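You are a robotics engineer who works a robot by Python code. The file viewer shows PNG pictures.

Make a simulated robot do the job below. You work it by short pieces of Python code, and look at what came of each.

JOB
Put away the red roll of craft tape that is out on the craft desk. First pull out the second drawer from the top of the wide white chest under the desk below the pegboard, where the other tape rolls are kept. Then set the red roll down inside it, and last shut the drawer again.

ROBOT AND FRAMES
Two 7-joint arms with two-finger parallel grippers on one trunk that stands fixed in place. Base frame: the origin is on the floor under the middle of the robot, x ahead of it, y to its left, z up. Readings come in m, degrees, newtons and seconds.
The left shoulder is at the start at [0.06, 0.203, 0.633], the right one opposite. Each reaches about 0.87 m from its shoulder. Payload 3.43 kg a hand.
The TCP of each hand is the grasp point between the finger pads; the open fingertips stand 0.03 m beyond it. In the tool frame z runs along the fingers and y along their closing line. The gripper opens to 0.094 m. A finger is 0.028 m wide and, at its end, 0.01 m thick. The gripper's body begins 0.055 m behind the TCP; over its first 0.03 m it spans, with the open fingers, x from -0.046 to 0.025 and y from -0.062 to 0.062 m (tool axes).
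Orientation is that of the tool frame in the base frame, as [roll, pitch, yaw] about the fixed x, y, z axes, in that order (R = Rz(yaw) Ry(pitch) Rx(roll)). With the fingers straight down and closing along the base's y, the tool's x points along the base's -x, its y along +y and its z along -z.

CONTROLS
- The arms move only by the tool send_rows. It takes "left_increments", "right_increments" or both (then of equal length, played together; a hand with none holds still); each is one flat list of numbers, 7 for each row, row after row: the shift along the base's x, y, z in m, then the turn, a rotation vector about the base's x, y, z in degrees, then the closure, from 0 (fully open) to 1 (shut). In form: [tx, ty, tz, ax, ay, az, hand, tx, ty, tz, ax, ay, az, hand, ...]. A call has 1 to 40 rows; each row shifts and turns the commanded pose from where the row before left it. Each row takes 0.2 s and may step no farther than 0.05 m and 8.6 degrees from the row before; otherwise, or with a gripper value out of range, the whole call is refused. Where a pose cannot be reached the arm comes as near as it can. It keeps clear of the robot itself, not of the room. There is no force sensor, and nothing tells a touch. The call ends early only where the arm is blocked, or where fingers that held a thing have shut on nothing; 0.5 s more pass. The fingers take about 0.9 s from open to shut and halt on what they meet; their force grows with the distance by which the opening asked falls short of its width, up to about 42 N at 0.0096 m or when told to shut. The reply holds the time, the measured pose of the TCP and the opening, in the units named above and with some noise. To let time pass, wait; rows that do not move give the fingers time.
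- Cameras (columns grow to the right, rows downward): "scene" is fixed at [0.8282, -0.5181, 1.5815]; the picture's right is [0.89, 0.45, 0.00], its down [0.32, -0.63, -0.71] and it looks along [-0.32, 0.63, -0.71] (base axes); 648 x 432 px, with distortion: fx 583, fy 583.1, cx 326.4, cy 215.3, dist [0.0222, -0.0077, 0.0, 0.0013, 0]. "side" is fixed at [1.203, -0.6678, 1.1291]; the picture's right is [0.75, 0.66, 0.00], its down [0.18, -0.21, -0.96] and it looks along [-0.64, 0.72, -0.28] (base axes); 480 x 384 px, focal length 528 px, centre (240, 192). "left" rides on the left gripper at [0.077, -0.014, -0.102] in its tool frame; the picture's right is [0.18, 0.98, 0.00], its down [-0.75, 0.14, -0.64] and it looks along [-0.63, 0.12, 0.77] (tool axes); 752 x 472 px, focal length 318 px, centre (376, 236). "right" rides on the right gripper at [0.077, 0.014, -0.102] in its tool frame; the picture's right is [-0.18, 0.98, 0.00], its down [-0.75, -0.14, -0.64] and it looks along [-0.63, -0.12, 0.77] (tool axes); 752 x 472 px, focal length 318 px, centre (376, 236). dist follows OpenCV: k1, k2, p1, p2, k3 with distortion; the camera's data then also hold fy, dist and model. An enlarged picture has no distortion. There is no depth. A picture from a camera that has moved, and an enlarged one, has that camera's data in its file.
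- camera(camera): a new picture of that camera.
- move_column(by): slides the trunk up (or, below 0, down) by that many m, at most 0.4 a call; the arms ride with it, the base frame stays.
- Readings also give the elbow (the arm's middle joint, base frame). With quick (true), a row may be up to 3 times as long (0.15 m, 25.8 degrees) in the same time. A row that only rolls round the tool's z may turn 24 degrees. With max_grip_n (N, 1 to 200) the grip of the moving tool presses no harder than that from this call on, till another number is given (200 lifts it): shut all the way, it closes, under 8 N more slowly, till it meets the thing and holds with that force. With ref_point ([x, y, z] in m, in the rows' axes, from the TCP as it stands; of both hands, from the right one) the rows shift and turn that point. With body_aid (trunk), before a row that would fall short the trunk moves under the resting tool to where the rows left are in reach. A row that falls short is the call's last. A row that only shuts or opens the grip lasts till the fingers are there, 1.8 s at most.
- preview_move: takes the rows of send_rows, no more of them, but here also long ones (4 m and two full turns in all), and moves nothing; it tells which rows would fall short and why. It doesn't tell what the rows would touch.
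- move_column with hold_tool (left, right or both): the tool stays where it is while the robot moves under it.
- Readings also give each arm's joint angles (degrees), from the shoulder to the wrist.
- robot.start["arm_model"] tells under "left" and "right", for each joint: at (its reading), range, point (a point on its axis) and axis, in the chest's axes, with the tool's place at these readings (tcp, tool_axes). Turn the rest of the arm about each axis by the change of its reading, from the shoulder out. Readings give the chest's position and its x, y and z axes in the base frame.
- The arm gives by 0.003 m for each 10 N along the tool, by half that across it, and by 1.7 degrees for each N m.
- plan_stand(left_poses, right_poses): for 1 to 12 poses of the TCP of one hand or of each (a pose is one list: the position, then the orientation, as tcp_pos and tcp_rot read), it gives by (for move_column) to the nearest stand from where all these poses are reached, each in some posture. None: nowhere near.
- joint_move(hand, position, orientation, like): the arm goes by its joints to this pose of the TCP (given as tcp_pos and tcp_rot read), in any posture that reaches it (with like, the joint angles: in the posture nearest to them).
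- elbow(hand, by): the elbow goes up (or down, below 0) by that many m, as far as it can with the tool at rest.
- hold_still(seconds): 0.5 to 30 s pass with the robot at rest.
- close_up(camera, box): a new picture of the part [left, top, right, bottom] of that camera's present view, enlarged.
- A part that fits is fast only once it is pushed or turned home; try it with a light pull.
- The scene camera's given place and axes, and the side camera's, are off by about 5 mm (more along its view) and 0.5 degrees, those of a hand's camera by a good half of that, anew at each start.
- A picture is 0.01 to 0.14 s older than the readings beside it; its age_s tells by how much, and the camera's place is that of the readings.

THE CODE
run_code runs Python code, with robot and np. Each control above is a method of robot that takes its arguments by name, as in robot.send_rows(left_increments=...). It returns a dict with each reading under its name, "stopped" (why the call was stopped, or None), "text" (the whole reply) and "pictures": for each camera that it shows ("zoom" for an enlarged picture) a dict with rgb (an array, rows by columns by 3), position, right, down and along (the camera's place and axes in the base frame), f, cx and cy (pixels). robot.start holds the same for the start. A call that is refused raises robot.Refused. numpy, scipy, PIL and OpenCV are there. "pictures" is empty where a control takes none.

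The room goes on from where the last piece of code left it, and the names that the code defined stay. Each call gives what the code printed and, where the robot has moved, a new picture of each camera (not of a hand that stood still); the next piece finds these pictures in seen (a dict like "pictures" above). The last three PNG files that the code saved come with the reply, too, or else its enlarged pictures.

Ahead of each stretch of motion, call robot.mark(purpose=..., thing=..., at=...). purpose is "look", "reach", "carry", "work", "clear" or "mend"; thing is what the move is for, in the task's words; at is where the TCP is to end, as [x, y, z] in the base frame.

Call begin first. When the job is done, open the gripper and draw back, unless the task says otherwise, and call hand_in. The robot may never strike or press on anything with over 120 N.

Request:
begin()

```text
The code runs in /workdir/runs/start0.
time: 0.0
left_tcp_pos: [0.3414, 0.2937, 0.9242]
left_tcp_rot: [179.9, 0.0, -180.0]
left_gripper_width: 0.094
left_joint angles: [34.3, -5.6, 44.6, 71.3, -17.6, 115.2, 2.9]
left_elbow: [0.0669, 0.2974, 0.9632]
right_tcp_pos: [0.3131, -0.0032, 0.9241]
right_tcp_rot: [-180.0, -0.1, 179.9]
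right_gripper_width: 0.0936
right_joint angles: [-42.2, 16.1, 17.7, 66.6, -16.2, 114.9, 55.4]
right_elbow: [0.1457, -0.2239, 0.9695]
trunk travel left (down, up): [-0.188, 0.062]
chest position: [0.0013, 0.0017, 0.6312]
chest axes: [[1.0, 0.0002, -0.0015], [-0.0002, 1.0, -0.0007], [0.0015, 0.0007, 1.0]]
at 0 s; pictures: scene, right, left, side
```

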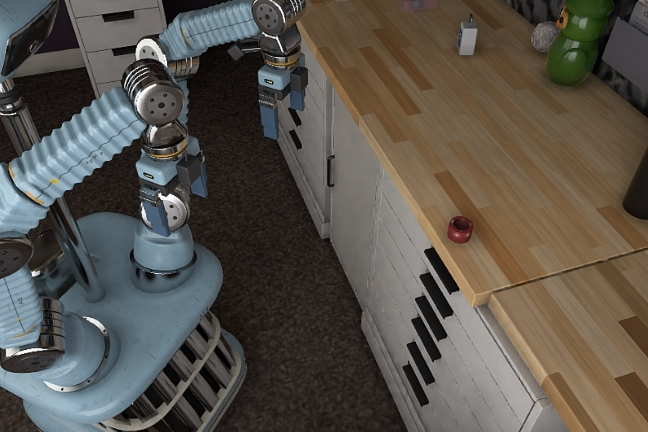

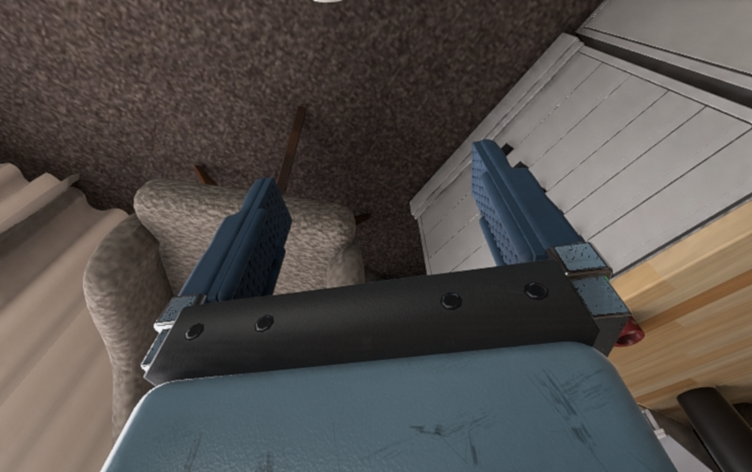

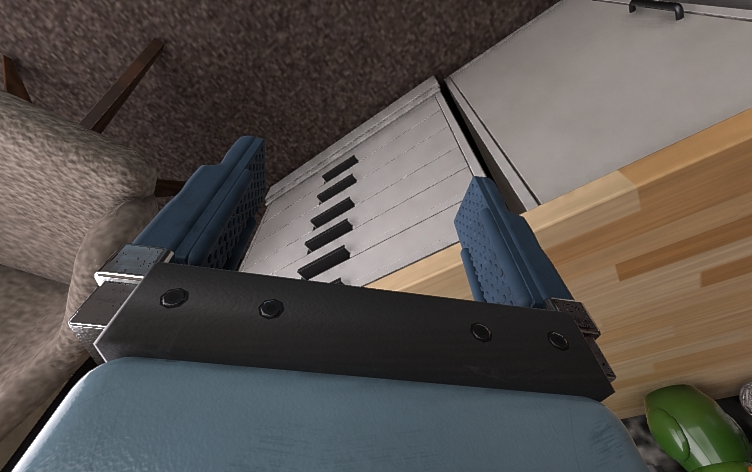

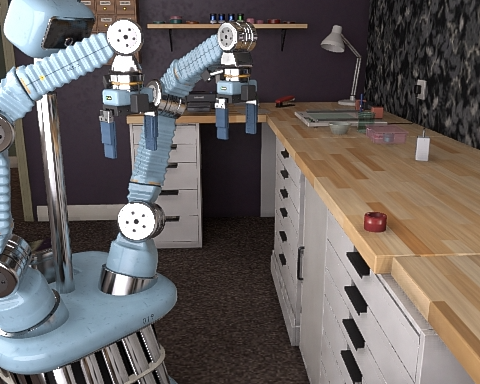

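```python
import cv2, json
from PIL import Image
print(robot.start.keys())
print(json.dumps(robot.start["arm_model"], default=lambda a: np.round(a,4).tolist()))
for k,p in robot.start["pictures"].items():
    print(k, {a:(np.round(b,4).tolist() if a!='rgb' and not isinstance(b,str) else (b if isinstance(b,str) else b.shape)) for a,b in p.items()})
z1=robot.close_up(camera="scene", box=[340,190,556,334])
z2=robot.close_up(camera="side", box=[300,190,450,310])
z3=robot.close_up(camera="scene", box=[324,216,648,432])
for z in (z1,z2,z3):
    p=z["pictures"]["zoom"]; print({a:(np.round(b,4).tolist() if a!='rgb' and not isinstance(b,str) else (b if isinstance(b,str) else b.shape)) for a,b in p.items()})
```

```text
dict_keys(['stopped', 'text', 'time', 'left_tcp_pos', 'left_tcp_rot', 'left_gripper_width', 'left_joint angles', 'left_elbow', 'right_tcp_pos', 'right_tcp_rot', 'right_gripper_width', 'right_joint angles', 'right_elbow', 'trunk travel left (down, up)', 'chest position', 'chest axes', 'pictures', 'arm_model'])
{"left": {"at": [34.29, -5.56, 44.61, 71.3, -17.55, 115.17, 2.9], "range": [[-129.0, 129.0], [-84.0, 118.0], [-147.0, 147.0], [2.0, 147.0], [-164.0, 164.0], [-115.0, 115.0], [-172.0, 172.0]], "point": [[0.0593, 0.147, -0.1508], [0.0591, 0.2024, 0.0013], [0.0507, 0.2321, 0.0995], [0.0669, 0.2963, 0.3333], [0.1442, 0.3034, 0.4081], [0.3387, 0.2935, 0.5001], [0.3388, 0.2935, 0.4301]], "axis": [[-0.0014, 0.3422, 0.9396], [-0.563, 0.7763, -0.2836], [0.0815, -0.2893, -0.9538], [0.1768, 0.946, -0.2718], [-0.903, 0.046, -0.4272], [0.0504, 0.9987, 0.0009], [-0.0022, -0.0008, 1.0]], "slides": [false, false, false, false, false, false, false], "tcp": [0.3391, 0.2936, 0.2951], "tool_axes": [[-1.0, -0.0001, -0.0022], [-0.0002, 1.0, 0.0008], [0.0022, 0.0008, -1.0]]}, "right":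 {"at": [-42.22, 16.09, 17.73, 66.57, -16.25, 114.89, 55.35], "range": [[-129.0, 129.0], [-84.0, 118.0], [-147.0, 147.0], [2.0, 147.0], [-164.0, 164.0], [-115.0, 115.0], [-172.0, 172.0]], "point": [[0.0593, -0.1477, -0.151], [0.0591, -0.2033, 0.001], [0.0801, -0.2192, 0.1005], [0.1463, -0.2244, 0.3343], [0.1985, -0.1668, 0.4089], [0.3095, -0.0061, 0.4999], [0.3096, -0.006, 0.4299]], "axis": [[0.0014, 0.3436, -0.9391], [-0.6723, 0.6955, 0.2535], [0.2039, -0.1552, 0.9666], [-0.8572, 0.4488, 0.2528], [0.5151, 0.7458, 0.4224], [-0.8226, 0.5686, -0.0008], [0.0017, 0.001, -1.0]], "slides": [false, false, false, false, false, false, false], "tcp": [0.3098, -0.0059, 0.2949], "tool_axes": [[-1.0, 0.0, -0.0017], [0.0, 1.0, 0.001], [0.0017, 0.001, -1.0]]}}
scene {'position': [0.8282, -0.5181, 1.5815], 'right': [0.8918, 0.4524, 0.0], 'down': [0.3194, -0.6298, -0.7081], 'along': [-0.3203, 0.6315, -0.7061], 'f': 583.0, 'cx': 326.4, 'cy': 215.3, 'fy': 583.1, 'dist': [0.0222, -0.0077, 0.0, 0.0013, 0.0], 'model': 'radial', 'age_s': 0.023, 'rgb': (432, 648, 3)}
right {'position': [0.236, 0.0092, 1.0247], 'right': [0.1849, 0.9827, -0.0019], 'down': [0.7541, -0.1407, 0.6415], 'along': [0.6302, -0.1201, -0.7671], 'f': 317.9, 'cx': 376.0, 'cy': 236.0, 'age_s': 0.028, 'rgb': (472, 752, 3)}
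left {'position': [0.2658, 0.2806, 1.0261], 'right': [-0.184, 0.9829, -0.0011], 'down': [0.7531, 0.1417, 0.6425], 'along': [0.6316, 0.1173, -0.7663], 'f': 317.9, 'cx': 376.0, 'cy': 236.0, 'age_s': 0.043, 'rgb': (472, 752, 3)}
side {'position': [1.203, -0.6678, 1.1291], 'right': [0.7498, 0.6616, 0.0], 'down': [0.1847, -0.2093, -0.9603], 'along': [-0.6353, 0.72, -0.2791], 'f': 527.5, 'cx': 240.0, 'cy': 192.0, 'age_s': 0.029, 'rgb': (384, 480, 3)}
{'position': [0.8282, -0.5181, 1.5815], 'right': [0.8918, 0.4524, 0.0], 'down': [0.3194, -0.6298, -0.7081], 'along': [-0.3203, 0.6315, -0.7061], 'f': 1757.1, 'cx': -40.9, 'cy': 77.5, 'age_s': 0.023, 'rgb': (436, 648, 3)}
{'position': [1.203, -0.6678, 1.1291], 'right': [0.7498, 0.6616, 0.0], 'down': [0.1847, -0.2093, -0.9603], 'along': [-0.6353, 0.72, -0.2791], 'f': 1688.1, 'cx': -192.0, 'cy': 6.4, 'age_s': 0.029, 'rgb': (384, 480, 3)}
{'position': [0.8282, -0.5181, 1.5815], 'right': [0.8918, 0.4524, 0.0], 'down': [0.3194, -0.6298, -0.7081], 'along': [-0.3203, 0.6315, -0.7061], 'f': 1175.0, 'cx': 5.0, 'cy': -0.4, 'age_s': 0.023, 'rgb': (436, 648, 3)}
at 0 s; pictures: 002_zoom.png, 003_zoom.png, 004_zoom.png
```

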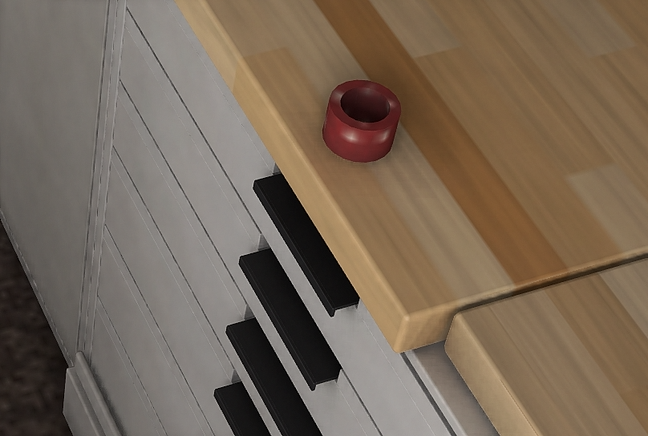

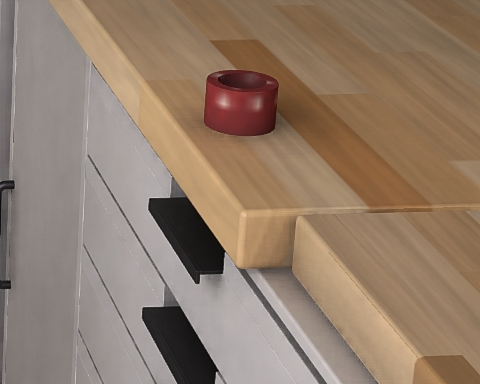

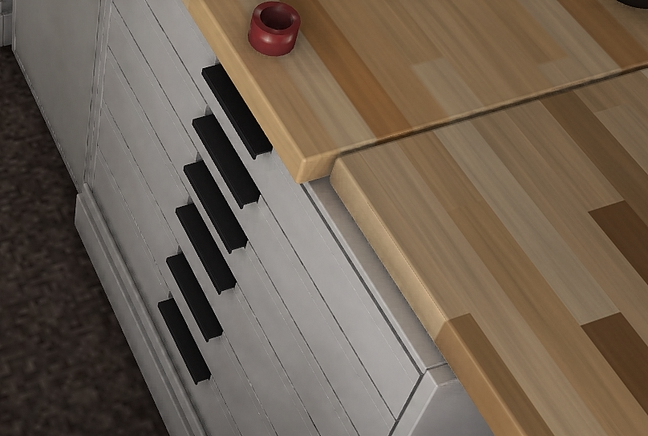

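```python
Z={}
def cu(name,cam,box,save=True,scale=1.5):
    z=robot.close_up(camera=cam, box=box)["pictures"]["zoom"]; Z[name]=z
    return z
def ray(p,u,v):
    x=(u-p['cx'])/p['f']; y=(v-p['cy'])/p.get('fy',p['f'])
    if 'dist' in p and p['dist'] is not None:
        K=np.array([[p['f'],0,p['cx']],[0,p['fy'],p['cy']],[0,0,1.]])
        x,y=cv2.undistortPoints(np.array([[[u,v]]],float),K,np.array(p['dist'],float))[0,0]
    d=np.array(p['right'])*x+np.array(p['down'])*y+np.array(p['along'])
    return np.array(p['position'],float), d/np.linalg.norm(d)
def tri(*obs):
    A=np.zeros((3,3));b=np.zeros(3);rs=[ray(*o) for o in obs]
    for o,d in rs:
        M=np.eye(3)-np.outer(d,d);A+=M;b+=M@o
    X=np.linalg.solve(A,b)
    return np.round(X,4),[round(float(np.linalg.norm(np.cross(X-o,d))),4) for o,d in rs]
def proj(p,X):
    d=np.array(X,float)-np.array(p['position']);x=d@np.array(p['right']);y=d@np.array(p['down']);z=d@np.array(p['along'])
    x/=z;y/=z
    if 'dist' in p and p['dist'] is not None:
        k1,k2,p1,p2,k3=p['dist'];r2=x*x+y*y;g=1+k1*r2+k2*r2*r2+k3*r2**3
        x,y=x*g+2*p1*x*y+p2*(r2+2*x*x), y*g+p1*(r2+2*y*y)+2*p2*x*y
    return np.array([p['cx']+p['f']*x,p['cy']+p.get('fy',p['f'])*y])
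def onplane(p,u,v,ax,val):
    o,d=ray(p,u,v);return np.round(o+d*(val-o[ax])/d[ax],4)
cu('sc_h','scene',[395,240,503,312])
cu('sd_h','side',[320,240,420,320])
cu('sd_h2','side',[310,280,440,384])
```

```text
at 0 s; pictures: 005_zoom.png, 006_zoom.png, 007_zoom.png
```

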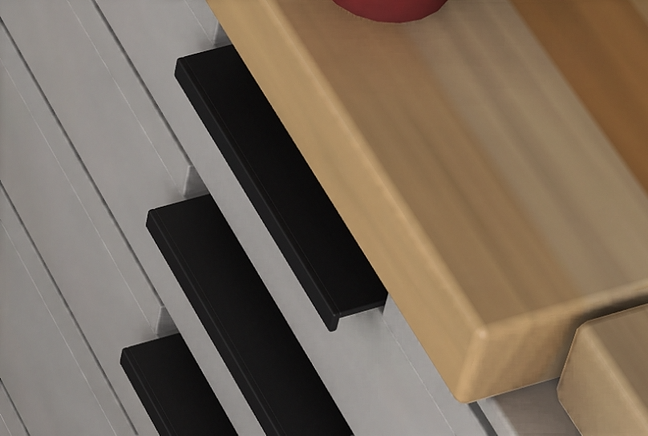

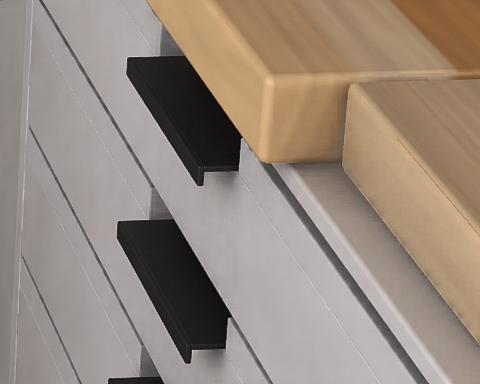

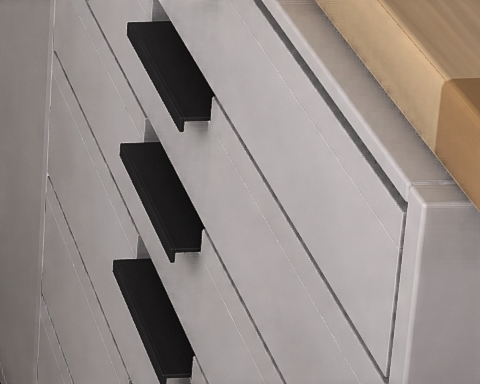

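```python
cu('sc_h2','scene',[385,260,493,332])
cu('sc_r','scene',[406,194,514,266])
cu('sd_r','side',[335,190,415,254])
```

```text
at 0 s; pictures: 008_zoom.png, 009_zoom.png, 010_zoom.png
```

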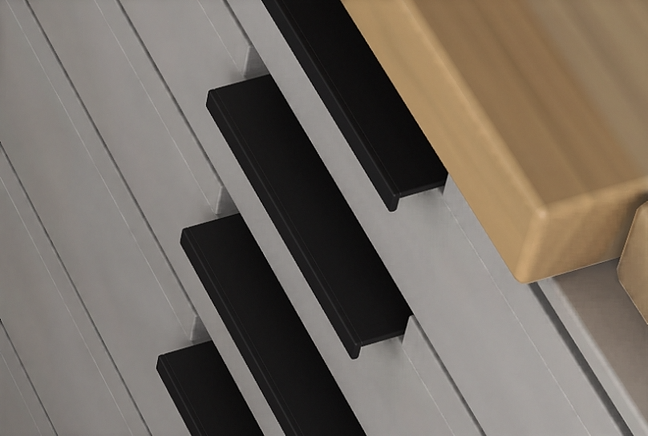

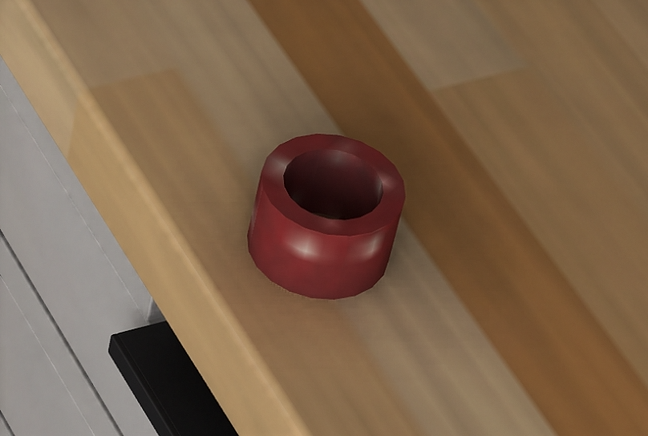

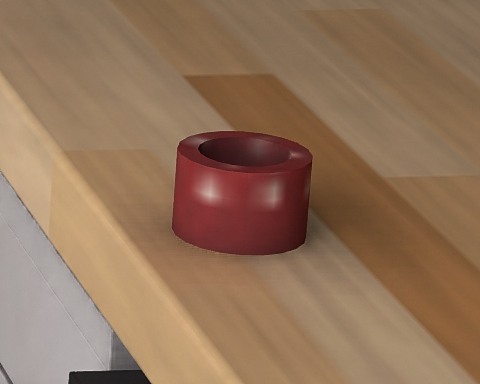

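```python
P0=robot.start["pictures"]
print('h1 far front top',tri((Z['sc_h'],177,59),(Z['sd_h'],127,57)))
print('h1 near front top',tri((Z['sc_h'],333,314),(Z['sd_h'],198,167)))
print('h1 near lip bottom',tri((Z['sc_h'],332,331),(Z['sd_h'],199,186)))
print('h2 far front top',tri((Z['sc_h2'],209,90),(Z['sd_h'],118,221)))
print('h2 near front top',tri((Z['sc_h2'],355,343),(Z['sd_h'],187,345)))
print('h2 near lip bottom',tri((Z['sc_h2'],354,359),(Z['sd_h'],187,363)))
print('h2 near back',tri((Z['sc_h2'],405,331),(Z['sd_h'],226,345)))
print('h2 notch near top',tri((Z['sc_h2'],409,316),(Z['sd_h'],228,318)))
print('h2 notch far top',tri((Z['sc_h2'],251,43),(Z['sd_h'],152,188)))
print('h3 far front top',tri((Z['sc_h2'],183,229),(Z['sd_h2'],121,143)))
print('desk corner top',tri((Z['sc_h'],482,331),(Z['sd_h'],269,77)))
print('desk corner bottom',tri((Z['sc_h'],463,403),(Z['sd_h'],264,162)))
print('roll top centre',tri((Z['sc_r'],333.5,184),(Z['sd_r'],245,151)))
```

```text
h1 far front top (array([0.6478, 0.311 , 0.6658]), [0.0086, 0.0086])
h1 near front top (array([0.7314, 0.2286, 0.6647]), [0.0078, 0.0078])
h1 near lip bottom (array([0.7324, 0.2287, 0.6562]), [0.0079, 0.0079])
h2 far front top (array([0.647 , 0.3129, 0.5805]), [0.0088, 0.0088])
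h2 near front top (array([0.7309, 0.23  , 0.5797]), [0.0083, 0.0083])
h2 near lip bottom (array([0.7319, 0.2294, 0.5716]), [0.0082, 0.0082])
h2 near back (array([0.7442, 0.2417, 0.58  ]), [0.0075, 0.0075])
h2 notch near top (array([0.7453, 0.2378, 0.5947]), [0.0082, 0.0082])
h2 notch far top (array([0.6556, 0.3287, 0.5948]), [0.0086, 0.0086])
h3 far front top (array([0.6467, 0.3135, 0.4959]), [0.0092, 0.0092])
desk corner top (array([0.7811, 0.187 , 0.7333]), [0.0074, 0.0074])
desk corner bottom (array([0.7816, 0.1872, 0.6971]), [0.0074, 0.0074])
roll top centre (array([0.7097, 0.3165, 0.7652]), [0.0083, 0.0083])
at 0 s; pictures: none, as the robot has not moved
```

```python
cu('l_h','left',[240,140,460,290])
cu('r_h','right',[400,20,752,280])
cu('r_r','right',[570,280,700,370])
```

```text
at 0 s; pictures: 011_zoom.png, 012_zoom.png, 013_zoom.png
```

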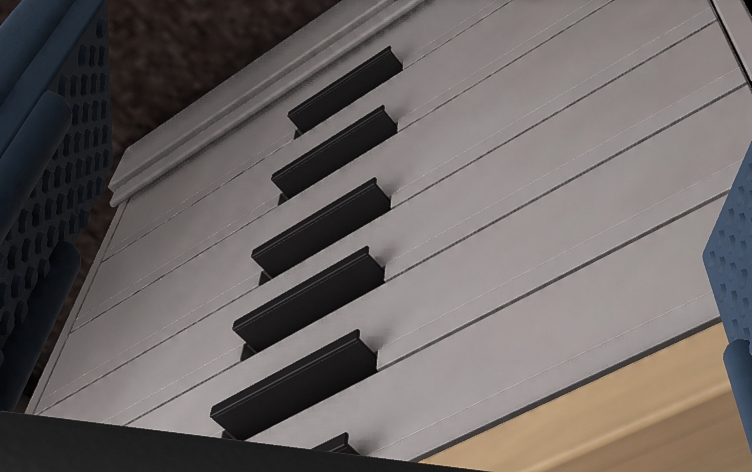

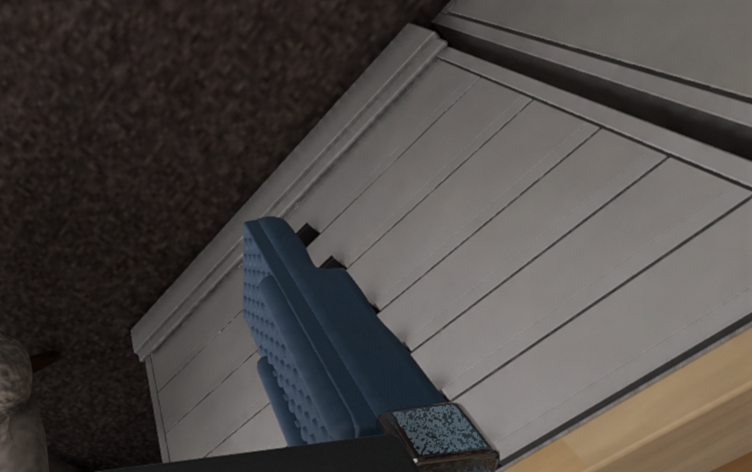

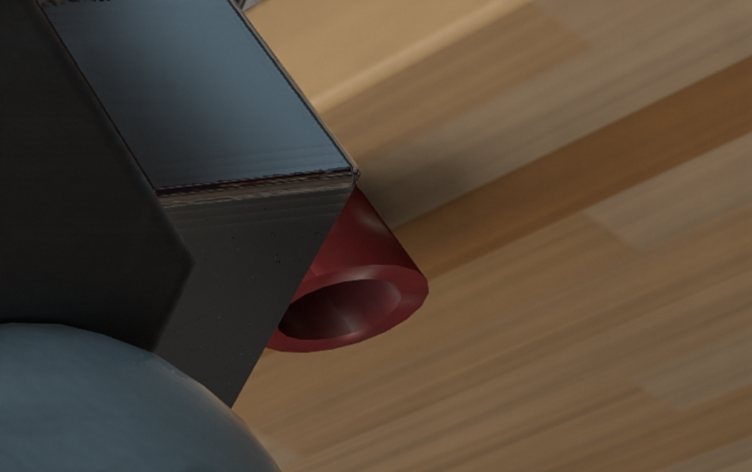

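```python
cu('sc_gR','scene',[105,150,240,240])
cu('sc_gL','scene',[220,55,355,145])
cu('sd_g','side',[90,40,270,184])
```

```text
at 0 s; pictures: 014_zoom.png, 015_zoom.png, 016_zoom.png
```

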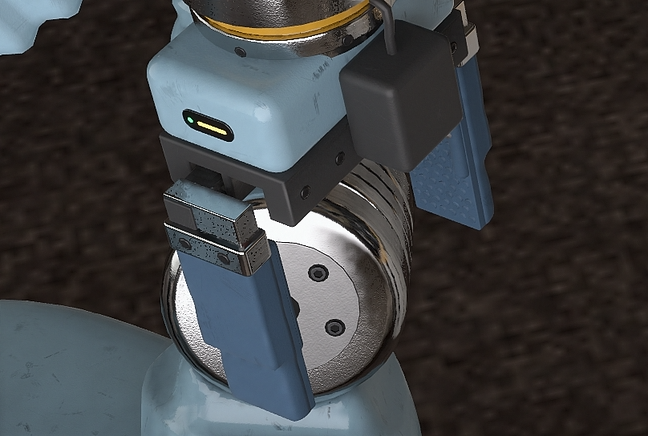

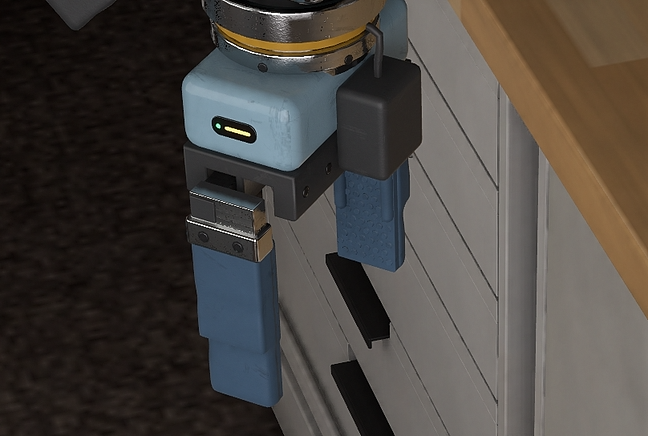

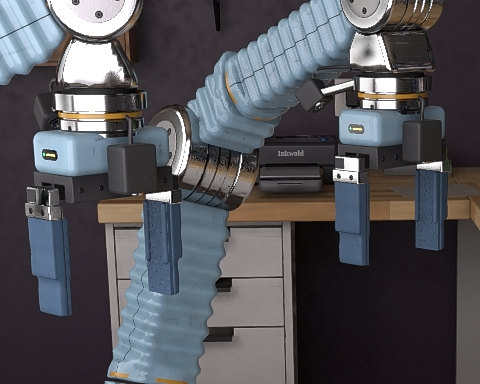

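```python
cu('sd_gR','side',[80,85,180,165])
cu('sd_gL','side',[190,65,290,145])
cu('l_h2','left',[270,215,396,294])
```

```text
at 0 s; pictures: 017_zoom.png, 018_zoom.png, 019_zoom.png
```

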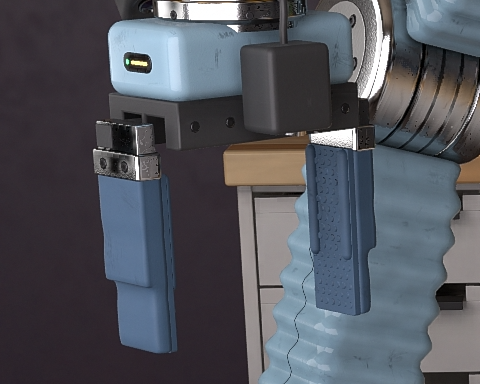

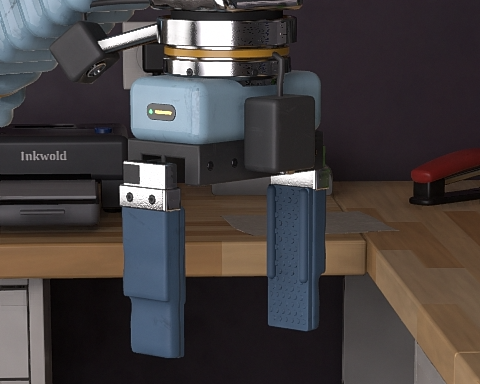

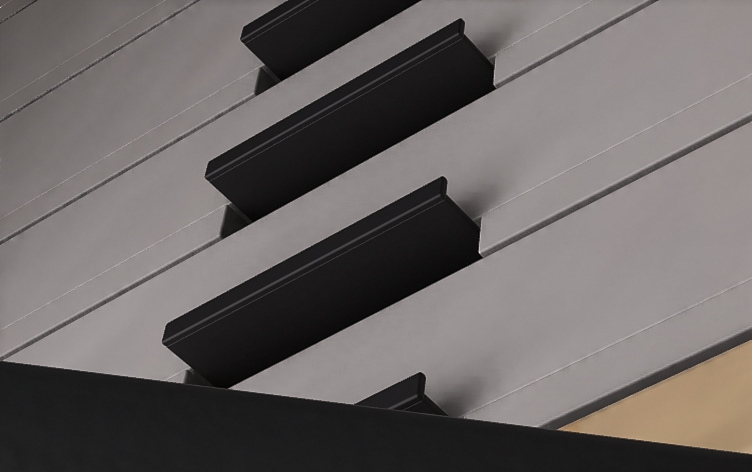

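```python
from scipy.optimize import least_squares
from scipy.spatial.transform import Rotation as Rot
S=robot.start
R_t=np.array(S['right_tcp_pos']);L_t=np.array(S['left_tcp_pos'])
known=[('side','sd_gR',144,349,R_t+[0,-0.056,-0.03]),('side','sd_gR',337,312,R_t+[0,0.047,-0.03]),
('side','sd_gL',154,355,L_t+[0,-0.056,-0.03]),('side','sd_gL',289,328,L_t+[0,0.047,-0.03]),
('scene','sc_gR',264,408,R_t+[0,-0.056,-0.03]),('scene','sc_gR',447,217,R_t+[0,0.047,-0.03]),
('scene','sc_gL',243,399,L_t+[0,-0.056,-0.03]),('scene','sc_gL',367,263,L_t+[0,0.047,-0.03])]
for c,n,u,v,X in known: print(n,np.round(proj(Z[n],X)-[u,v],1), Z[n]['f'])
pts={
'h1far':[('scene','sc_h',177,59),('side','sd_h',127,57),('left','l_h2',424,393)],
'h1near':[('scene','sc_h',333,314),('side','sd_h',198,167)],
'h2far':[('scene','sc_h2',209,90),('side','sd_h',118,221),('left','l_h2',445,191)],
'h2farlip':[('scene','sc_h2',206,105),('side','sd_h',117,236),('left','l_h2',443,176)],
'h2near':[('scene','sc_h2',355,343),('side','sd_h',187,345),('left','l_h2',162,340)],
'h2nearlip':[('scene','sc_h2',353,359),('side','sd_h',186,363),('left','l_h2',166,324)],
'h2notchfar':[('scene','sc_h2',251,43),('side','sd_h',152,188),('left','l_h2',480,254)],
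'h2nearback':[('scene','sc_h2',405,331),('side','sd_h',226,345)],
'h3far':[('scene','sc_h2',183,229),('side','sd_h2',121,143),('left','l_h2',462,32)],
'h3near':[('side','sd_h2',171,248),('left','l_h2',205,176)],
'desk_t':[('scene','sc_h',482,331),('side','sd_h',269,77)],
'desk_b':[('scene','sc_h',463,403),('side','sd_h',264,162)],
'roll':[('scene','sc_r',333.5,184),('side','sd_r',245,151),('right','r_r',340,309)],
}
cams=['scene','side','left','right']
def adj(p,d):
    q=dict(p);R=Rot.from_rotvec(d[3:]).as_matrix()
    q['position']=np.array(p['position'])+d[:3]
    for k in('right','down','along'): q[k]=R@np.array(p[k])
    return q
names=list(pts)
x0=np.concatenate([np.zeros(24)]+[tri(*[(Z[n],u,v) for c,n,u,v in pts[k]])[0] for k in names])
def res(x):
    D={c:x[6*i:6*i+6] for i,c in enumerate(cams)};r=[]
    for c in cams:
        s=1 if c in('scene','side') else 0.55
        r+=list(D[c][:3]/(0.005*s))+list(D[c][3:]/np.radians(0.45*s))
    for c,n,u,v,X in known: r+=list((proj(adj(Z[n],D[c]),X)-[u,v])/4)
    for i,k in enumerate(names):
        for c,n,u,v in pts[k]: r+=list((proj(adj(Z[n],D[c]),x[24+3*i:27+3*i])-[u,v])/2)
    return np.array(r)
sol=least_squares(res,x0);x=sol.x
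cov=np.linalg.inv(sol.jac.T@sol.jac)
D={c:x[6*i:6*i+6] for i,c in enumerate(cams)}
for c in cams: print(c,np.round(D[c][:3],4),np.round(np.degrees(D[c][3:]),2))
PT={k:x[24+3*i:27+3*i] for i,k in enumerate(names)}
for i,k in enumerate(names): print(k,np.round(PT[k],4),np.round(np.sqrt(np.diag(cov)[24+3*i:27+3*i]),4))
print(sol.cost,np.round(sol.fun,1))
```

```text
sd_gR [-2.7  8.1] 2532.1
sd_gR [-4.1  7.5] 2532.1
sd_gL [-8.   8.2] 2532.1
sd_gL [-8.9  8.1] 2532.1
sc_gR [48.5  6.7] 2805.0
sc_gR [44.1 10.3] 2805.0
sc_gL [37.   9.4] 2800.0
sc_gL [35.9 11.9] 2800.0
scene [ 0.003   0.0033 -0.0036] [-0.05 -0.24 -0.57]
side [-0.002   0.004  -0.0024] [-0.22  0.06  0.18]
left [-0.0007  0.001  -0.0016] [0.08 0.12 0.19]
right [0.0012 0.0022 0.0047] [ 0.28 -0.37  0.1 ]
h1far [0.6592 0.2983 0.6715] [0.0015 0.0021 0.002 ]
h1near [0.7415 0.2156 0.6718] [0.0016 0.0025 0.0024]
h2far [0.659  0.2981 0.589 ] [0.0016 0.0023 0.0023]
h2farlip [0.6594 0.297  0.5818] [0.0016 0.0023 0.0023]
h2near [0.7415 0.215  0.5897] [0.0016 0.0023 0.0023]
h2nearlip [0.7421 0.2146 0.5815] [0.0017 0.0023 0.0024]
h2notchfar [0.6682 0.3115 0.6049] [0.0016 0.0023 0.0022]
h2nearback [0.7546 0.2273 0.5895] [0.0017 0.0027 0.0027]
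h3far [0.6593 0.2976 0.5071] [0.0017 0.0024 0.0026]
h3near [0.7415 0.2148 0.5077] [0.0019 0.0024 0.0027]
desk_t [0.7898 0.1753 0.7389] [0.0015 0.0024 0.0023]
desk_b [0.7905 0.1751 0.7035] [0.0016 0.0025 0.0024]
roll [0.7199 0.3029 0.7696] [0.0014 0.0023 0.002 ]
12.046793300151965 [ 0.6  0.7 -0.7 -0.1 -0.5 -1.3 -0.4  0.8 -0.5 -0.5  0.1  0.4 -0.3  0.4
 -0.6  0.3  0.5  0.8  0.5  0.8  1.7  1.1 -1.5  0.4  0.5  0.2  0.3 -0.
 -0.3 -0.1 -0.4 -0.2  1.2 -0.2  0.5  0.2 -0.7 -0.6 -0.8 -0.1  0.1 -0.8
  0.4  0.5 -0.5 -0.3 -0.1  0.   0.1 -0.  -0.1 -0.2 -0.   0.3 -0.   0.1
  0.2 -0.2 -0.3  0.2 -0.   0.   0.2  0.5 -0.7 -0.2  0.5  0.3  0.2  0.2
 -0.3 -0.2  0.2  0.  -0.   0.7 -0.1 -0.6  0.3  0.1 -0.7  0.3  0.9 -0.3
  0.5 -0.3 -0.1  0.1 -0.3 -0.3 -0.1  0.   0.   0.  -0.   0.   0.  -0.
 -0.1  0.   0.1 -0.  -0.1  0.  -0.1  0.4  0.2  0.3]
at 0 s; pictures: none, as the robot has not moved
```

```python
def A(p,c): return adj(p,D[c])
H=(PT['h2far']+PT['h2near'])/2
t=(PT['h2near']-PT['h2far']+PT['h1near']-PT['h1far']+PT['h3near']-PT['h3far']);t[2]=0;t/=np.linalg.norm(t)
n=np.array([t[1],-t[0],0]);up=np.array([0,0,1.])
print(H,t,n,np.degrees(np.arctan2(-n[1],-n[0])))
def loc(X): d=np.array(X)-H;return np.round([d@t,d@n,X[2]],4)
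def W(a,b,z): X=H+a*t+b*n;X[2]=z;return X
def hit(p,u,v,P,N):
    o,d=ray(p,u,v);return o+d*((P-o)@N)/(d@N)
for k in PT: print(k,loc(PT[k]))
F=H-0.018*n
print('right edge',loc(hit(A(Z['sd_h2'],'side'),388,377,F,n)),loc(hit(A(Z['sd_h2'],'side'),404,209,F,n)))
print('left edge',loc(hit(A(Z['sd_h2'],'side'),55,52,F,n)),loc(hit(A(Z['r_h'],'right'),750,197,F,n)),loc(hit(A(Z['r_h'],'right'),669,156,F,n)))
# desk edge direction
sc=A(P0['scene'],'scene');sd=A(P0['side'],'side')
print('desk edge',loc(hit(sc,302,22,np.array([0,0,0.739]),up)),loc(hit(sd,268,117,np.array([0,0,0.739]),up)))
# roll size
for nme,c,us in(('sc_r','scene',[(261,178),(406,192),(330,134),(337,235)]),('sd_r','side',[(177,148),(313,157)])):
    print([np.round(np.linalg.norm(hit(A(Z[nme],c),u,v,PT['roll'],up)-PT['roll']),4) for u,v in us])
def Rm(rpy): return Rot.from_euler('xyz',rpy,degrees=True)
def frame(z,y):
    z=np.array(z,float);z/=np.linalg.norm(z);y=np.array(y,float);y-=z*(y@z);y/=np.linalg.norm(y)
    return Rot.from_matrix(np.c_[np.cross(y,z),y,z])
def bez(P,s):
    P=[np.array(p,float) for p in P]
    while len(P)>1: P=[(1-s)*a+s*b for a,b in zip(P[:-1],P[1:])]
    return P[0]
def ease(N,a=0.25,b=0.3):
    u=(np.arange(N)+0.5)/N
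    v=np.minimum(1,np.minimum(u/a if a else 9,(1-u)/b if b else 9));v=np.sin(v*np.pi/2)
    return np.cumsum(v)/v.sum()
def path(ctrl,R0,R1,g0,g1,N,rot_end=1.0,a=0.25,b=0.3,rot_start=0.0):
    ss=np.linspace(0,1,400);C=np.array([bez(ctrl,s) for s in ss]);L=np.r_[0,np.cumsum(np.linalg.norm(np.diff(C,axis=0),axis=1))]
    rv=(R1*R0.inv()).as_rotvec();out=[]
    for e in ease(N,a,b):
        p=bez(ctrl,np.interp(e*L[-1],L,ss)) if L[-1]>0 else C[0];f=np.clip((e-rot_start)/(rot_end-rot_start),0,1)
        out.append((p,Rot.from_rotvec(rv*f)*R0,g0+(g1-g0)*f))
    return out
def rows(p0,R0,way):
    r=[]
    for p,R,g in way:
        r+=list(p-p0)+list(np.degrees((R*R0.inv()).as_rotvec()))+[float(g)];p0,R0=p,R
    return [float(v) for v in r]
def lim(r):
    a=np.array(r).reshape(-1,7);return len(a),np.linalg.norm(a[:,:3],axis=1).max().round(4),np.linalg.norm(a[:,3:6],axis=1).max().round(2)
RR=frame(-n,up);print(RR.as_euler('xyz',degrees=True))
p0=np.array(S['right_tcp_pos']);R0=Rm(S['right_tcp_rot'])
pre=W(0,0.075,0.585)
way=path([p0,p0+(W(0,0.17,0.585)-p0)*0.5,W(0,0.17,0.585),pre],R0,RR,0,0.6,18,rot_end=0.95)
r=rows(p0,R0,way);print(lim(r))
way2=way+[(W(0,0.015,0.585),RR,0.6)]+[(W(0,0.015+0.05*i,0.585),RR,1) for i in range(1,7)]
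pv=robot.preview_move(right_increments=rows(p0,R0,way2));print(pv)
```

```text
[0.70025707 0.25655311 0.58932822] [ 0.70453681 -0.70966745  0.        ] [-0.70966745 -0.70453681  0.        ] 44.79213570228036
h1far [-5.860e-02 -3.000e-04  6.715e-01]
h1near [ 5.810e-02 -4.000e-04  6.718e-01]
h2far [-0.0585 -0.      0.589 ]
h2farlip [-5.750e-02  5.000e-04  5.818e-01]
h2near [0.0585 0.     0.5897]
h2nearlip [ 5.930e-02 -2.000e-04  5.815e-01]
h2notchfar [-0.0615 -0.016   0.6049]
h2nearback [ 0.059  -0.0179  0.5895]
h3far [-5.800e-02  1.000e-04  5.071e-01]
h3near [5.870e-02 2.000e-04 5.077e-01]
desk_t [ 0.1207 -0.0063  0.7389]
desk_b [ 0.1214 -0.0067  0.7035]
roll [-0.0191 -0.0466  0.7696]
right edge [ 0.3141 -0.018   0.6084] [ 0.3126 -0.018   0.6882]
left edge [-0.3229 -0.018   0.4326] [-0.3062 -0.018   0.6043] [-0.3103 -0.018   0.522 ]
desk edge [-0.9595 -0.0086  0.739 ] [-1.6557  0.0038  0.739 ]
[np.float64(0.0228), np.float64(0.023), np.float64(0.0229), np.float64(0.0224)]
[np.float64(0.023), np.float64(0.0229)]
[ 90.          0.        134.7921357]
(18, np.float64(0.0366), np.float64(7.19))
{'stopped': None, 'text': 'every row is in reach', 'every row is in reach': '', 'pictures': {}}
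at 0 s; pictures: scene, side
```

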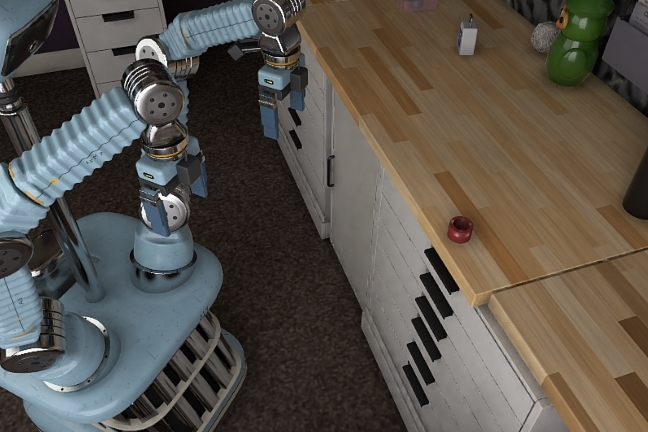

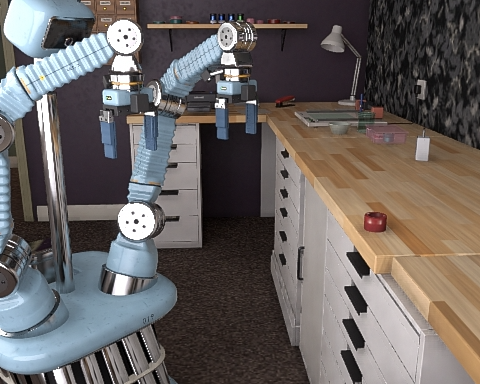

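```python
def tiltR(az,tilt):
    a=np.radians(az);b=np.radians(tilt)
    return frame([np.cos(a)*np.sin(b),np.sin(a)*np.sin(b),-np.cos(b)],[-np.sin(a),np.cos(a),0])
for az in (-20,0,10,45):
  for tl in (10,15,20,25,30,35,45):
    R=tiltR(az,tl);p=np.array([0.7199,0.3029,0.757])-0.015*R.as_matrix()[:,2]
    o=robot.plan_stand(left_poses=[[float(v) for v in list(p)+list(R.as_euler('xyz',degrees=True))]])
    print(az,tl,o['text'][:150].replace('\n',' | '))
```

```text
-20 10 by: None
-20 15 by: None
-20 20 by: None
-20 25 by: None
-20 30 by: None
-20 35 by: None
-20 45 by: 0.0
0 10 by: None
0 15 by: None
0 20 by: None
0 25 by: None
0 30 by: None
0 35 by: 0.0
0 45 by: 0.0
10 10 by: None
10 15 by: None
10 20 by: None
10 25 by: None
10 30 by: None
10 35 by: 0.0
10 45 by: 0.0
45 10 by: None
45 15 by: None
45 20 by: None
45 25 by: None
45 30 by: None
45 35 by: None
45 45 by: 0.0
at 0 s; pictures: scene, side
```

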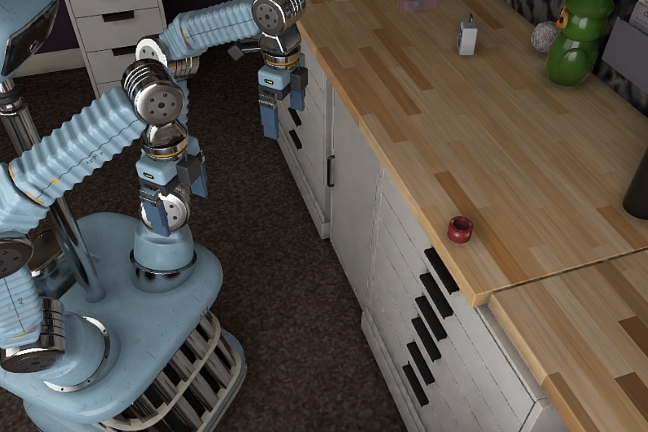

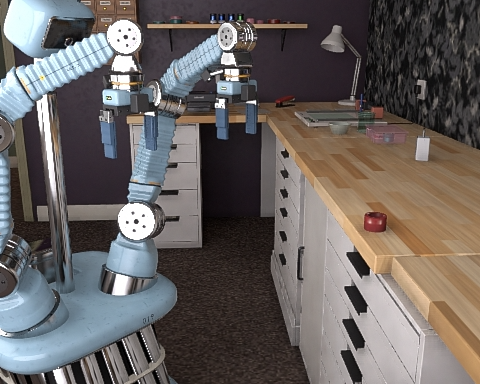

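```python
def show(o):
    print(o['text'])
grasp=W(0,0.0155,0.585)
robot.mark(purpose="reach",thing="pull of the second drawer from the top",at=[float(v) for v in grasp])
o=robot.send_rows(right_increments=r);show(o)
cR=(pre.copy(),RR)
print(loc(o['right_tcp_pos']))
```

```text
time: 4.9
left_tcp_pos: [0.3416, 0.2941, 0.9242]
left_tcp_rot: [180.0, -0.1, -180.0]
left_gripper_width: 0.094
left_joint angles: [34.3, -5.7, 44.5, 71.3, -17.4, 115.2, 2.8]
left_elbow: [0.0669, 0.2974, 0.9632]
right_tcp_pos: [0.6461, 0.2033, 0.5868]
right_tcp_rot: [90.0, 0.2, 134.7]
right_gripper_width: 0.0371
right_joint angles: [1.5, 71.9, 42.9, 91.6, -17.9, -39.6, 42.4]
right_elbow: [0.3955, -0.2155, 0.7151]
right joints allow a turn about the tool's z of: [220.0, -350.0]
trunk travel left (down, up): [-0.188, 0.062]
chest position: [0.001, 0.0005, 0.6318]
chest axes: [[1.0, 0.0, -0.0024], [0.0, 1.0, -0.0009], [0.0024, 0.0009, 1.0]]
[-4.000e-04  7.600e-02  5.868e-01]
at 5 s; pictures: scene, right, side
```

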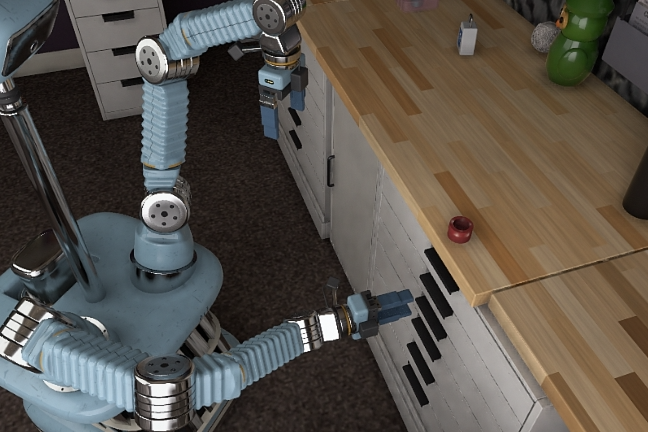

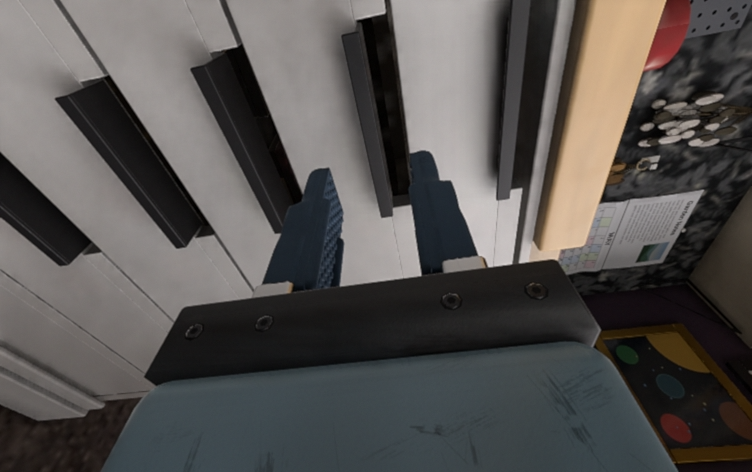

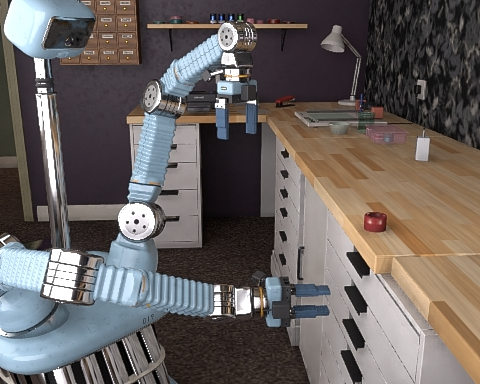

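```python
o1=o
cu('r2','right',[230,0,580,240])
cu('sd2','side',[285,265,385,345])
cu('sc2','scene',[360,262,468,334])
Rt=np.array(o1['right_tcp_pos'])
for nme,c in(('r2','right'),('sd2','side'),('sc2','scene')):
    p=Z[nme] if c=='right' else A(Z[nme],c)
    print(nme,{k:np.round(proj(p,PT[k]),0).tolist() for k in ('h2far','h2farlip','h2near','h2nearlip','h2notchfar','h3far','h1near')})
    print(' tips',[np.round(proj(p,Rt-0.03*n+s*0.014*t+up*dz),0).tolist() for dz in(0.0275,0.0185,-0.0185) for s in(-1,1)])
```

```text
r2 {'h2far': [288.0, 50.0], 'h2farlip': [259.0, 62.0], 'h2near': [359.0, 434.0], 'h2nearlip': [337.0, 439.0], 'h2notchfar': [349.0, 14.0], 'h3far': [-28.0, 122.0], 'h1near': [597.0, 398.0]}
 tips [[433.0, 287.0], [441.0, 391.0], [393.0, 294.0], [405.0, 396.0], [233.0, 321.0], [262.0, 418.0]]
sd2 {'h2far': [286.0, 102.0], 'h2farlip': [284.0, 116.0], 'h2near': [354.0, 225.0], 'h2nearlip': [353.0, 243.0], 'h2notchfar': [320.0, 67.0], 'h3far': [277.0, 258.0], 'h1near': [366.0, 47.0]}
 tips [[212.0, 98.0], [226.0, 126.0], [211.0, 116.0], [225.0, 145.0], [207.0, 190.0], [221.0, 221.0]]
sc2 {'h2far': [359.0, 78.0], 'h2farlip': [356.0, 93.0], 'h2near': [505.0, 332.0], 'h2nearlip': [503.0, 347.0], 'h2notchfar': [401.0, 33.0], 'h3far': [334.0, 216.0], 'h1near': [543.0, 182.0]}
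 tips [[300.0, 158.0], [334.0, 221.0], [297.0, 174.0], [331.0, 236.0], [287.0, 238.0], [319.0, 300.0]]
at 5 s; pictures: 053_zoom.png, 054_zoom.png, 055_zoom.png
```

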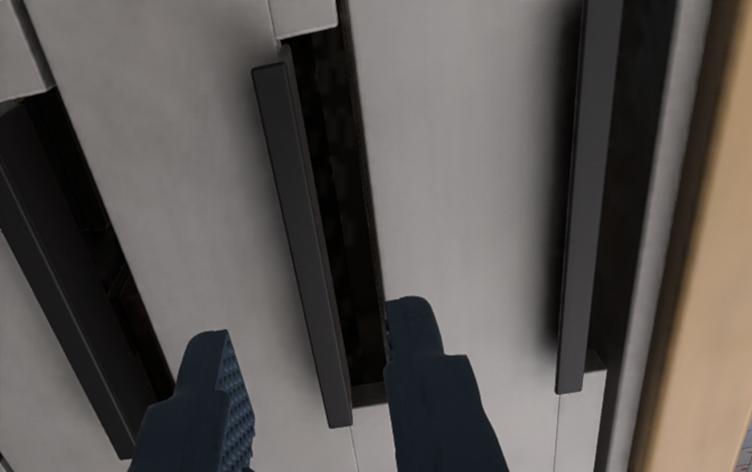

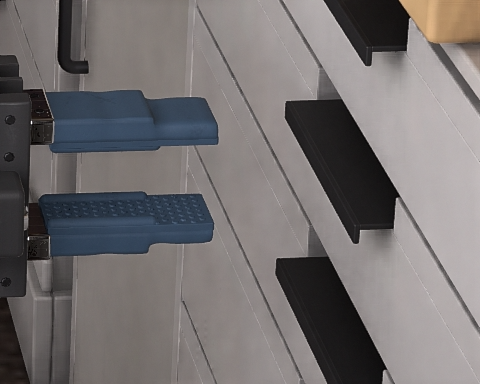

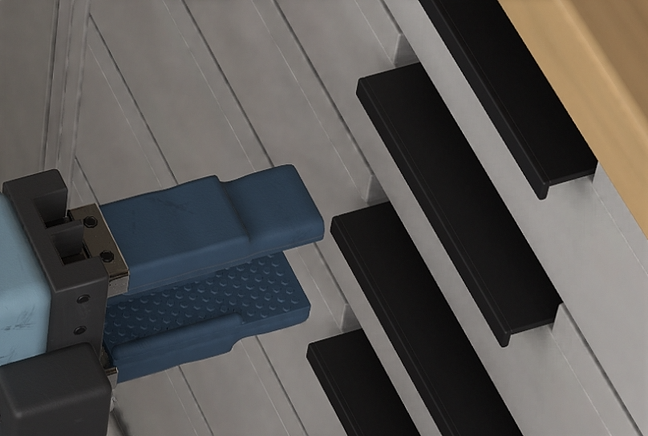

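```python
def adj2(p,d):
    q=dict(p);B=np.c_[p['right'],p['down'],p['along']]
    q['position']=np.array(p['position'])+B@d[:3];B2=B@Rot.from_rotvec(d[3:]).as_matrix()
    q['right'],q['down'],q['along']=B2.T
    return q
pts['h2far'].append(('right','r2',285,63));pts['h2farlip'].append(('right','r2',252,69))
pts['h2near'].append(('right','r2',351,424));pts['h2nearlip'].append(('right','r2',330,428))
pts['h2notchfar'].append(('right','r2',338,26));pts['h1near'].append(('right','r2',582,390))
pts['h2notchnear']=[('right','r2',387,403),('scene','sc_h2',409,316),('side','sd_h',228,318)]
# fingertip points: (cam, pic, u, v, tcp, R, sx, y)
Rd=Rm([180,0,180]);R1=Rm(o1['right_tcp_rot'])
kn=[(c,nm,u,v,(R_t if 'gR' in nm else L_t),Rd,0,(X-(R_t if 'gR' in nm else L_t))[1]) for c,nm,u,v,X in known]
g=0.0371/2
kn+=[('side','sd2',218,143,Rt,R1,-1,g),('side','sd2',202,194,Rt,R1,1,-g),('side','sd2',214,222,Rt,R1,-1,-g),
('scene','sc2',323,239,Rt,R1,-1,g),('scene','sc2',310,304,Rt,R1,-1,-g),
('right','r2',386,301,Rt,R1,1,g),('right','r2',226,330,Rt,R1,1,-g),('right','r2',254,412,Rt,R1,-1,-g)]
names=list(pts)
x0=np.concatenate([np.zeros(24),[0.03,0.013]]+[tri(*[(Z[n_],u,v) for c,n_,u,v in pts[k]])[0] for k in names])
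def res2(x):
    D={c:x[6*i:6*i+6] for i,c in enumerate(cams)};r=[(x[24]-0.03)/0.001,(x[25]-0.013)/0.0015]
    for c in cams:
        s=1 if c in('scene','side') else 0.55
        r+=list(D[c][:3]/(0.005*s))+list(D[c][3:]/np.radians(0.45*s))
    for c,nm,u,v,T,R,sx,y in kn: r+=list((proj(adj2(Z[nm],D[c]),T+R.apply([sx*x[25],y,x[24]]))-[u,v])/3)
    for i,k in enumerate(names):
        for c,nm,u,v in pts[k]: r+=list((proj(adj2(Z[nm],D[c]),x[26+3*i:29+3*i])-[u,v])/2)
    return np.array(r)
sol=least_squares(res2,x0);x=sol.x;cov=np.linalg.inv(sol.jac.T@sol.jac)
D2={c:x[6*i:6*i+6] for i,c in enumerate(cams)}
def A(p,c): return adj2(p,D2[c])
for c in cams: print(c,np.round(D2[c][:3],4),np.round(np.degrees(D2[c][3:]),2))
print(x[24:26])
PT={k:x[26+3*i:29+3*i] for i,k in enumerate(names)}
np.set_printoptions(suppress=True)
for i,k in enumerate(names): print(k,np.round(PT[k],4),loc(PT[k]),np.round(np.sqrt(np.diag(cov)[26+3*i:29+3*i]),4))
print(sol.cost,np.round(sol.fun,1))
```

```text
scene [ 0.0034 -0.0011  0.0026] [-0.24  0.62  0.06]
side [ 0.0028 -0.0002  0.0028] [-0.16 -0.27 -0.01]
left [ 0.0015 -0.0005  0.0019] [ 0.06  0.29 -0.12]
right [ 0.001   0.0005 -0.008 ] [-0.34  0.4   0.31]
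[0.02936904 0.01280714]
h1far [0.6598 0.3    0.6724] [-0.0593 -0.0019  0.6724] [0.0007 0.0008 0.0007]
h1near [0.7425 0.217  0.6732] [ 0.0578 -0.0021  0.6732] [0.0008 0.0008 0.0007]
h2far [0.6602 0.2993 0.5902] [-0.0585 -0.0017  0.5902] [0.0008 0.0008 0.0006]
h2farlip [0.6603 0.299  0.5822] [-0.0583 -0.0015  0.5822] [0.0008 0.0008 0.0006]
h2near [0.7426 0.2171 0.5902] [ 0.0578 -0.0022  0.5902] [0.0008 0.0007 0.0006]
h2nearlip [0.7433 0.2167 0.5821] [ 0.0585 -0.0025  0.5821] [0.0008 0.0007 0.0006]
h2notchfar [0.6693 0.3131 0.6053] [-0.0619 -0.0179  0.6053] [0.0008 0.0008 0.0006]
h2nearback [0.7557 0.2294 0.5901] [ 0.0584 -0.0202  0.5901] [0.001  0.0017 0.0016]
h3far [0.6606 0.2994 0.5076] [-0.0584 -0.002   0.5076] [0.0009 0.001  0.001 ]
h3near [0.7429 0.2167 0.5081] [ 0.0583 -0.0022  0.5081] [0.0012 0.001  0.0011]
desk_t [0.7905 0.1775 0.7397] [ 0.1197 -0.0083  0.7397] [0.0009 0.0017 0.0015]
desk_b [0.7914 0.1773 0.7043] [ 0.1205 -0.0088  0.7043] [0.0009 0.0016 0.0015]
roll [0.72   0.3056 0.7701] [-0.0209 -0.0486  0.7701] [0.0008 0.0013 0.0009]
h2notchnear [0.7566 0.2255 0.6045] [ 0.0618 -0.0181  0.6045] [0.0009 0.0008 0.0007]
23.354072942362066 [-0.6 -0.1  0.7 -0.2  0.5 -0.5  1.4  0.1  0.6 -0.   0.6 -0.4 -0.6 -0.
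  0.5 -0.2  0.7  0.2  1.2 -0.5  0.3  0.2 -2.9 -1.4  1.6  1.3  0.5 -0.1
  0.2 -0.3 -0.7 -0.1 -0.8 -0.1  1.2 -0.5  0.4  0.2 -1.  -0.6 -1.1  0.
  0.2  0.8  0.2 -0.3  0.2 -0.3  0.  -0.4  0.4 -0.7 -1.8  0.3  1.  -0.5
  0.4  0.3  0.1 -0.7  0.3  0.5 -0.4 -0.3 -0.   0.2 -0.  -0.5 -0.2 -0.
  0.1  0.  -0.1  0.  -1.   0.8 -0.6 -0.7  0.1 -0.2 -0.2  0.4  0.5 -0.4
  0.4  0.3  0.1  0.5 -0.6 -0.2  0.7  0.3  0.2  0.3  0.1  0.1 -0.2 -0.2
  0.5 -0.   0.1  0.4  0.1  1.3 -0.  -0.2  0.2 -0.   0.4 -0.5 -0.7  0.3
  1.  -0.4  0.4 -0.3 -0.1  0.1 -0.3 -0.3 -0.   0.   0.   0.  -0.   0.
  0.  -0.  -0.1  0.1  0.2 -0.1 -0.3 -0.2 -0.1  0.8  0.2  0.5  0.  -0.2
  0.1  0.1 -0.2 -0.1]
at 5 s; pictures: none, as the robot has not moved
```

```python
p0=cR[0];p1=p0-0.062*n+[0,0,-0.0004]
way=path([p0,p1],RR,RR,0.6,0.72,6,a=0.3,b=0.6)+[(p1,RR,1.0)]
r=rows(p0,RR,way);print(lim(r))
o=robot.send_rows(right_increments=r);show(o);cR=(p1,RR)
print(loc(o['right_tcp_pos']))
cu('r3','right',[230,60,580,300]);cu('sd3','side',[300,265,400,345])
```

```text
(7, np.float64(0.0151), np.float64(0.0))
time: 7.0
left_tcp_pos: [0.3423, 0.2971, 0.9237]
left_tcp_rot: [180.0, -0.1, -180.0]
left_gripper_width: 0.094
left_joint angles: [34.3, -5.7, 44.5, 71.2, -17.4, 115.3, 2.8]
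left_elbow: [0.0669, 0.2974, 0.9632]
right_tcp_pos: [0.69, 0.2452, 0.5849]
right_tcp_rot: [90.4, 0.1, 134.7]
right_gripper_width: 0.0091
right_joint angles: [-5.0, 78.6, 43.2, 74.0, -19.0, -30.7, 43.8]
right_elbow: [0.3991, -0.1639, 0.6905]
right joints allow a turn about the tool's z of: [230.0, -350.0]
trunk travel left (down, up): [-0.188, 0.062]
chest position: [0.0015, 0.0007, 0.6316]
chest axes: [[1.0, 0.0, -0.0031], [0.0, 1.0, -0.0013], [0.0031, 0.0013, 1.0]]
[0.0008 0.0153 0.5849]
at 7 s; pictures: scene, right, side, 057_zoom.png, 058_zoom.png
```

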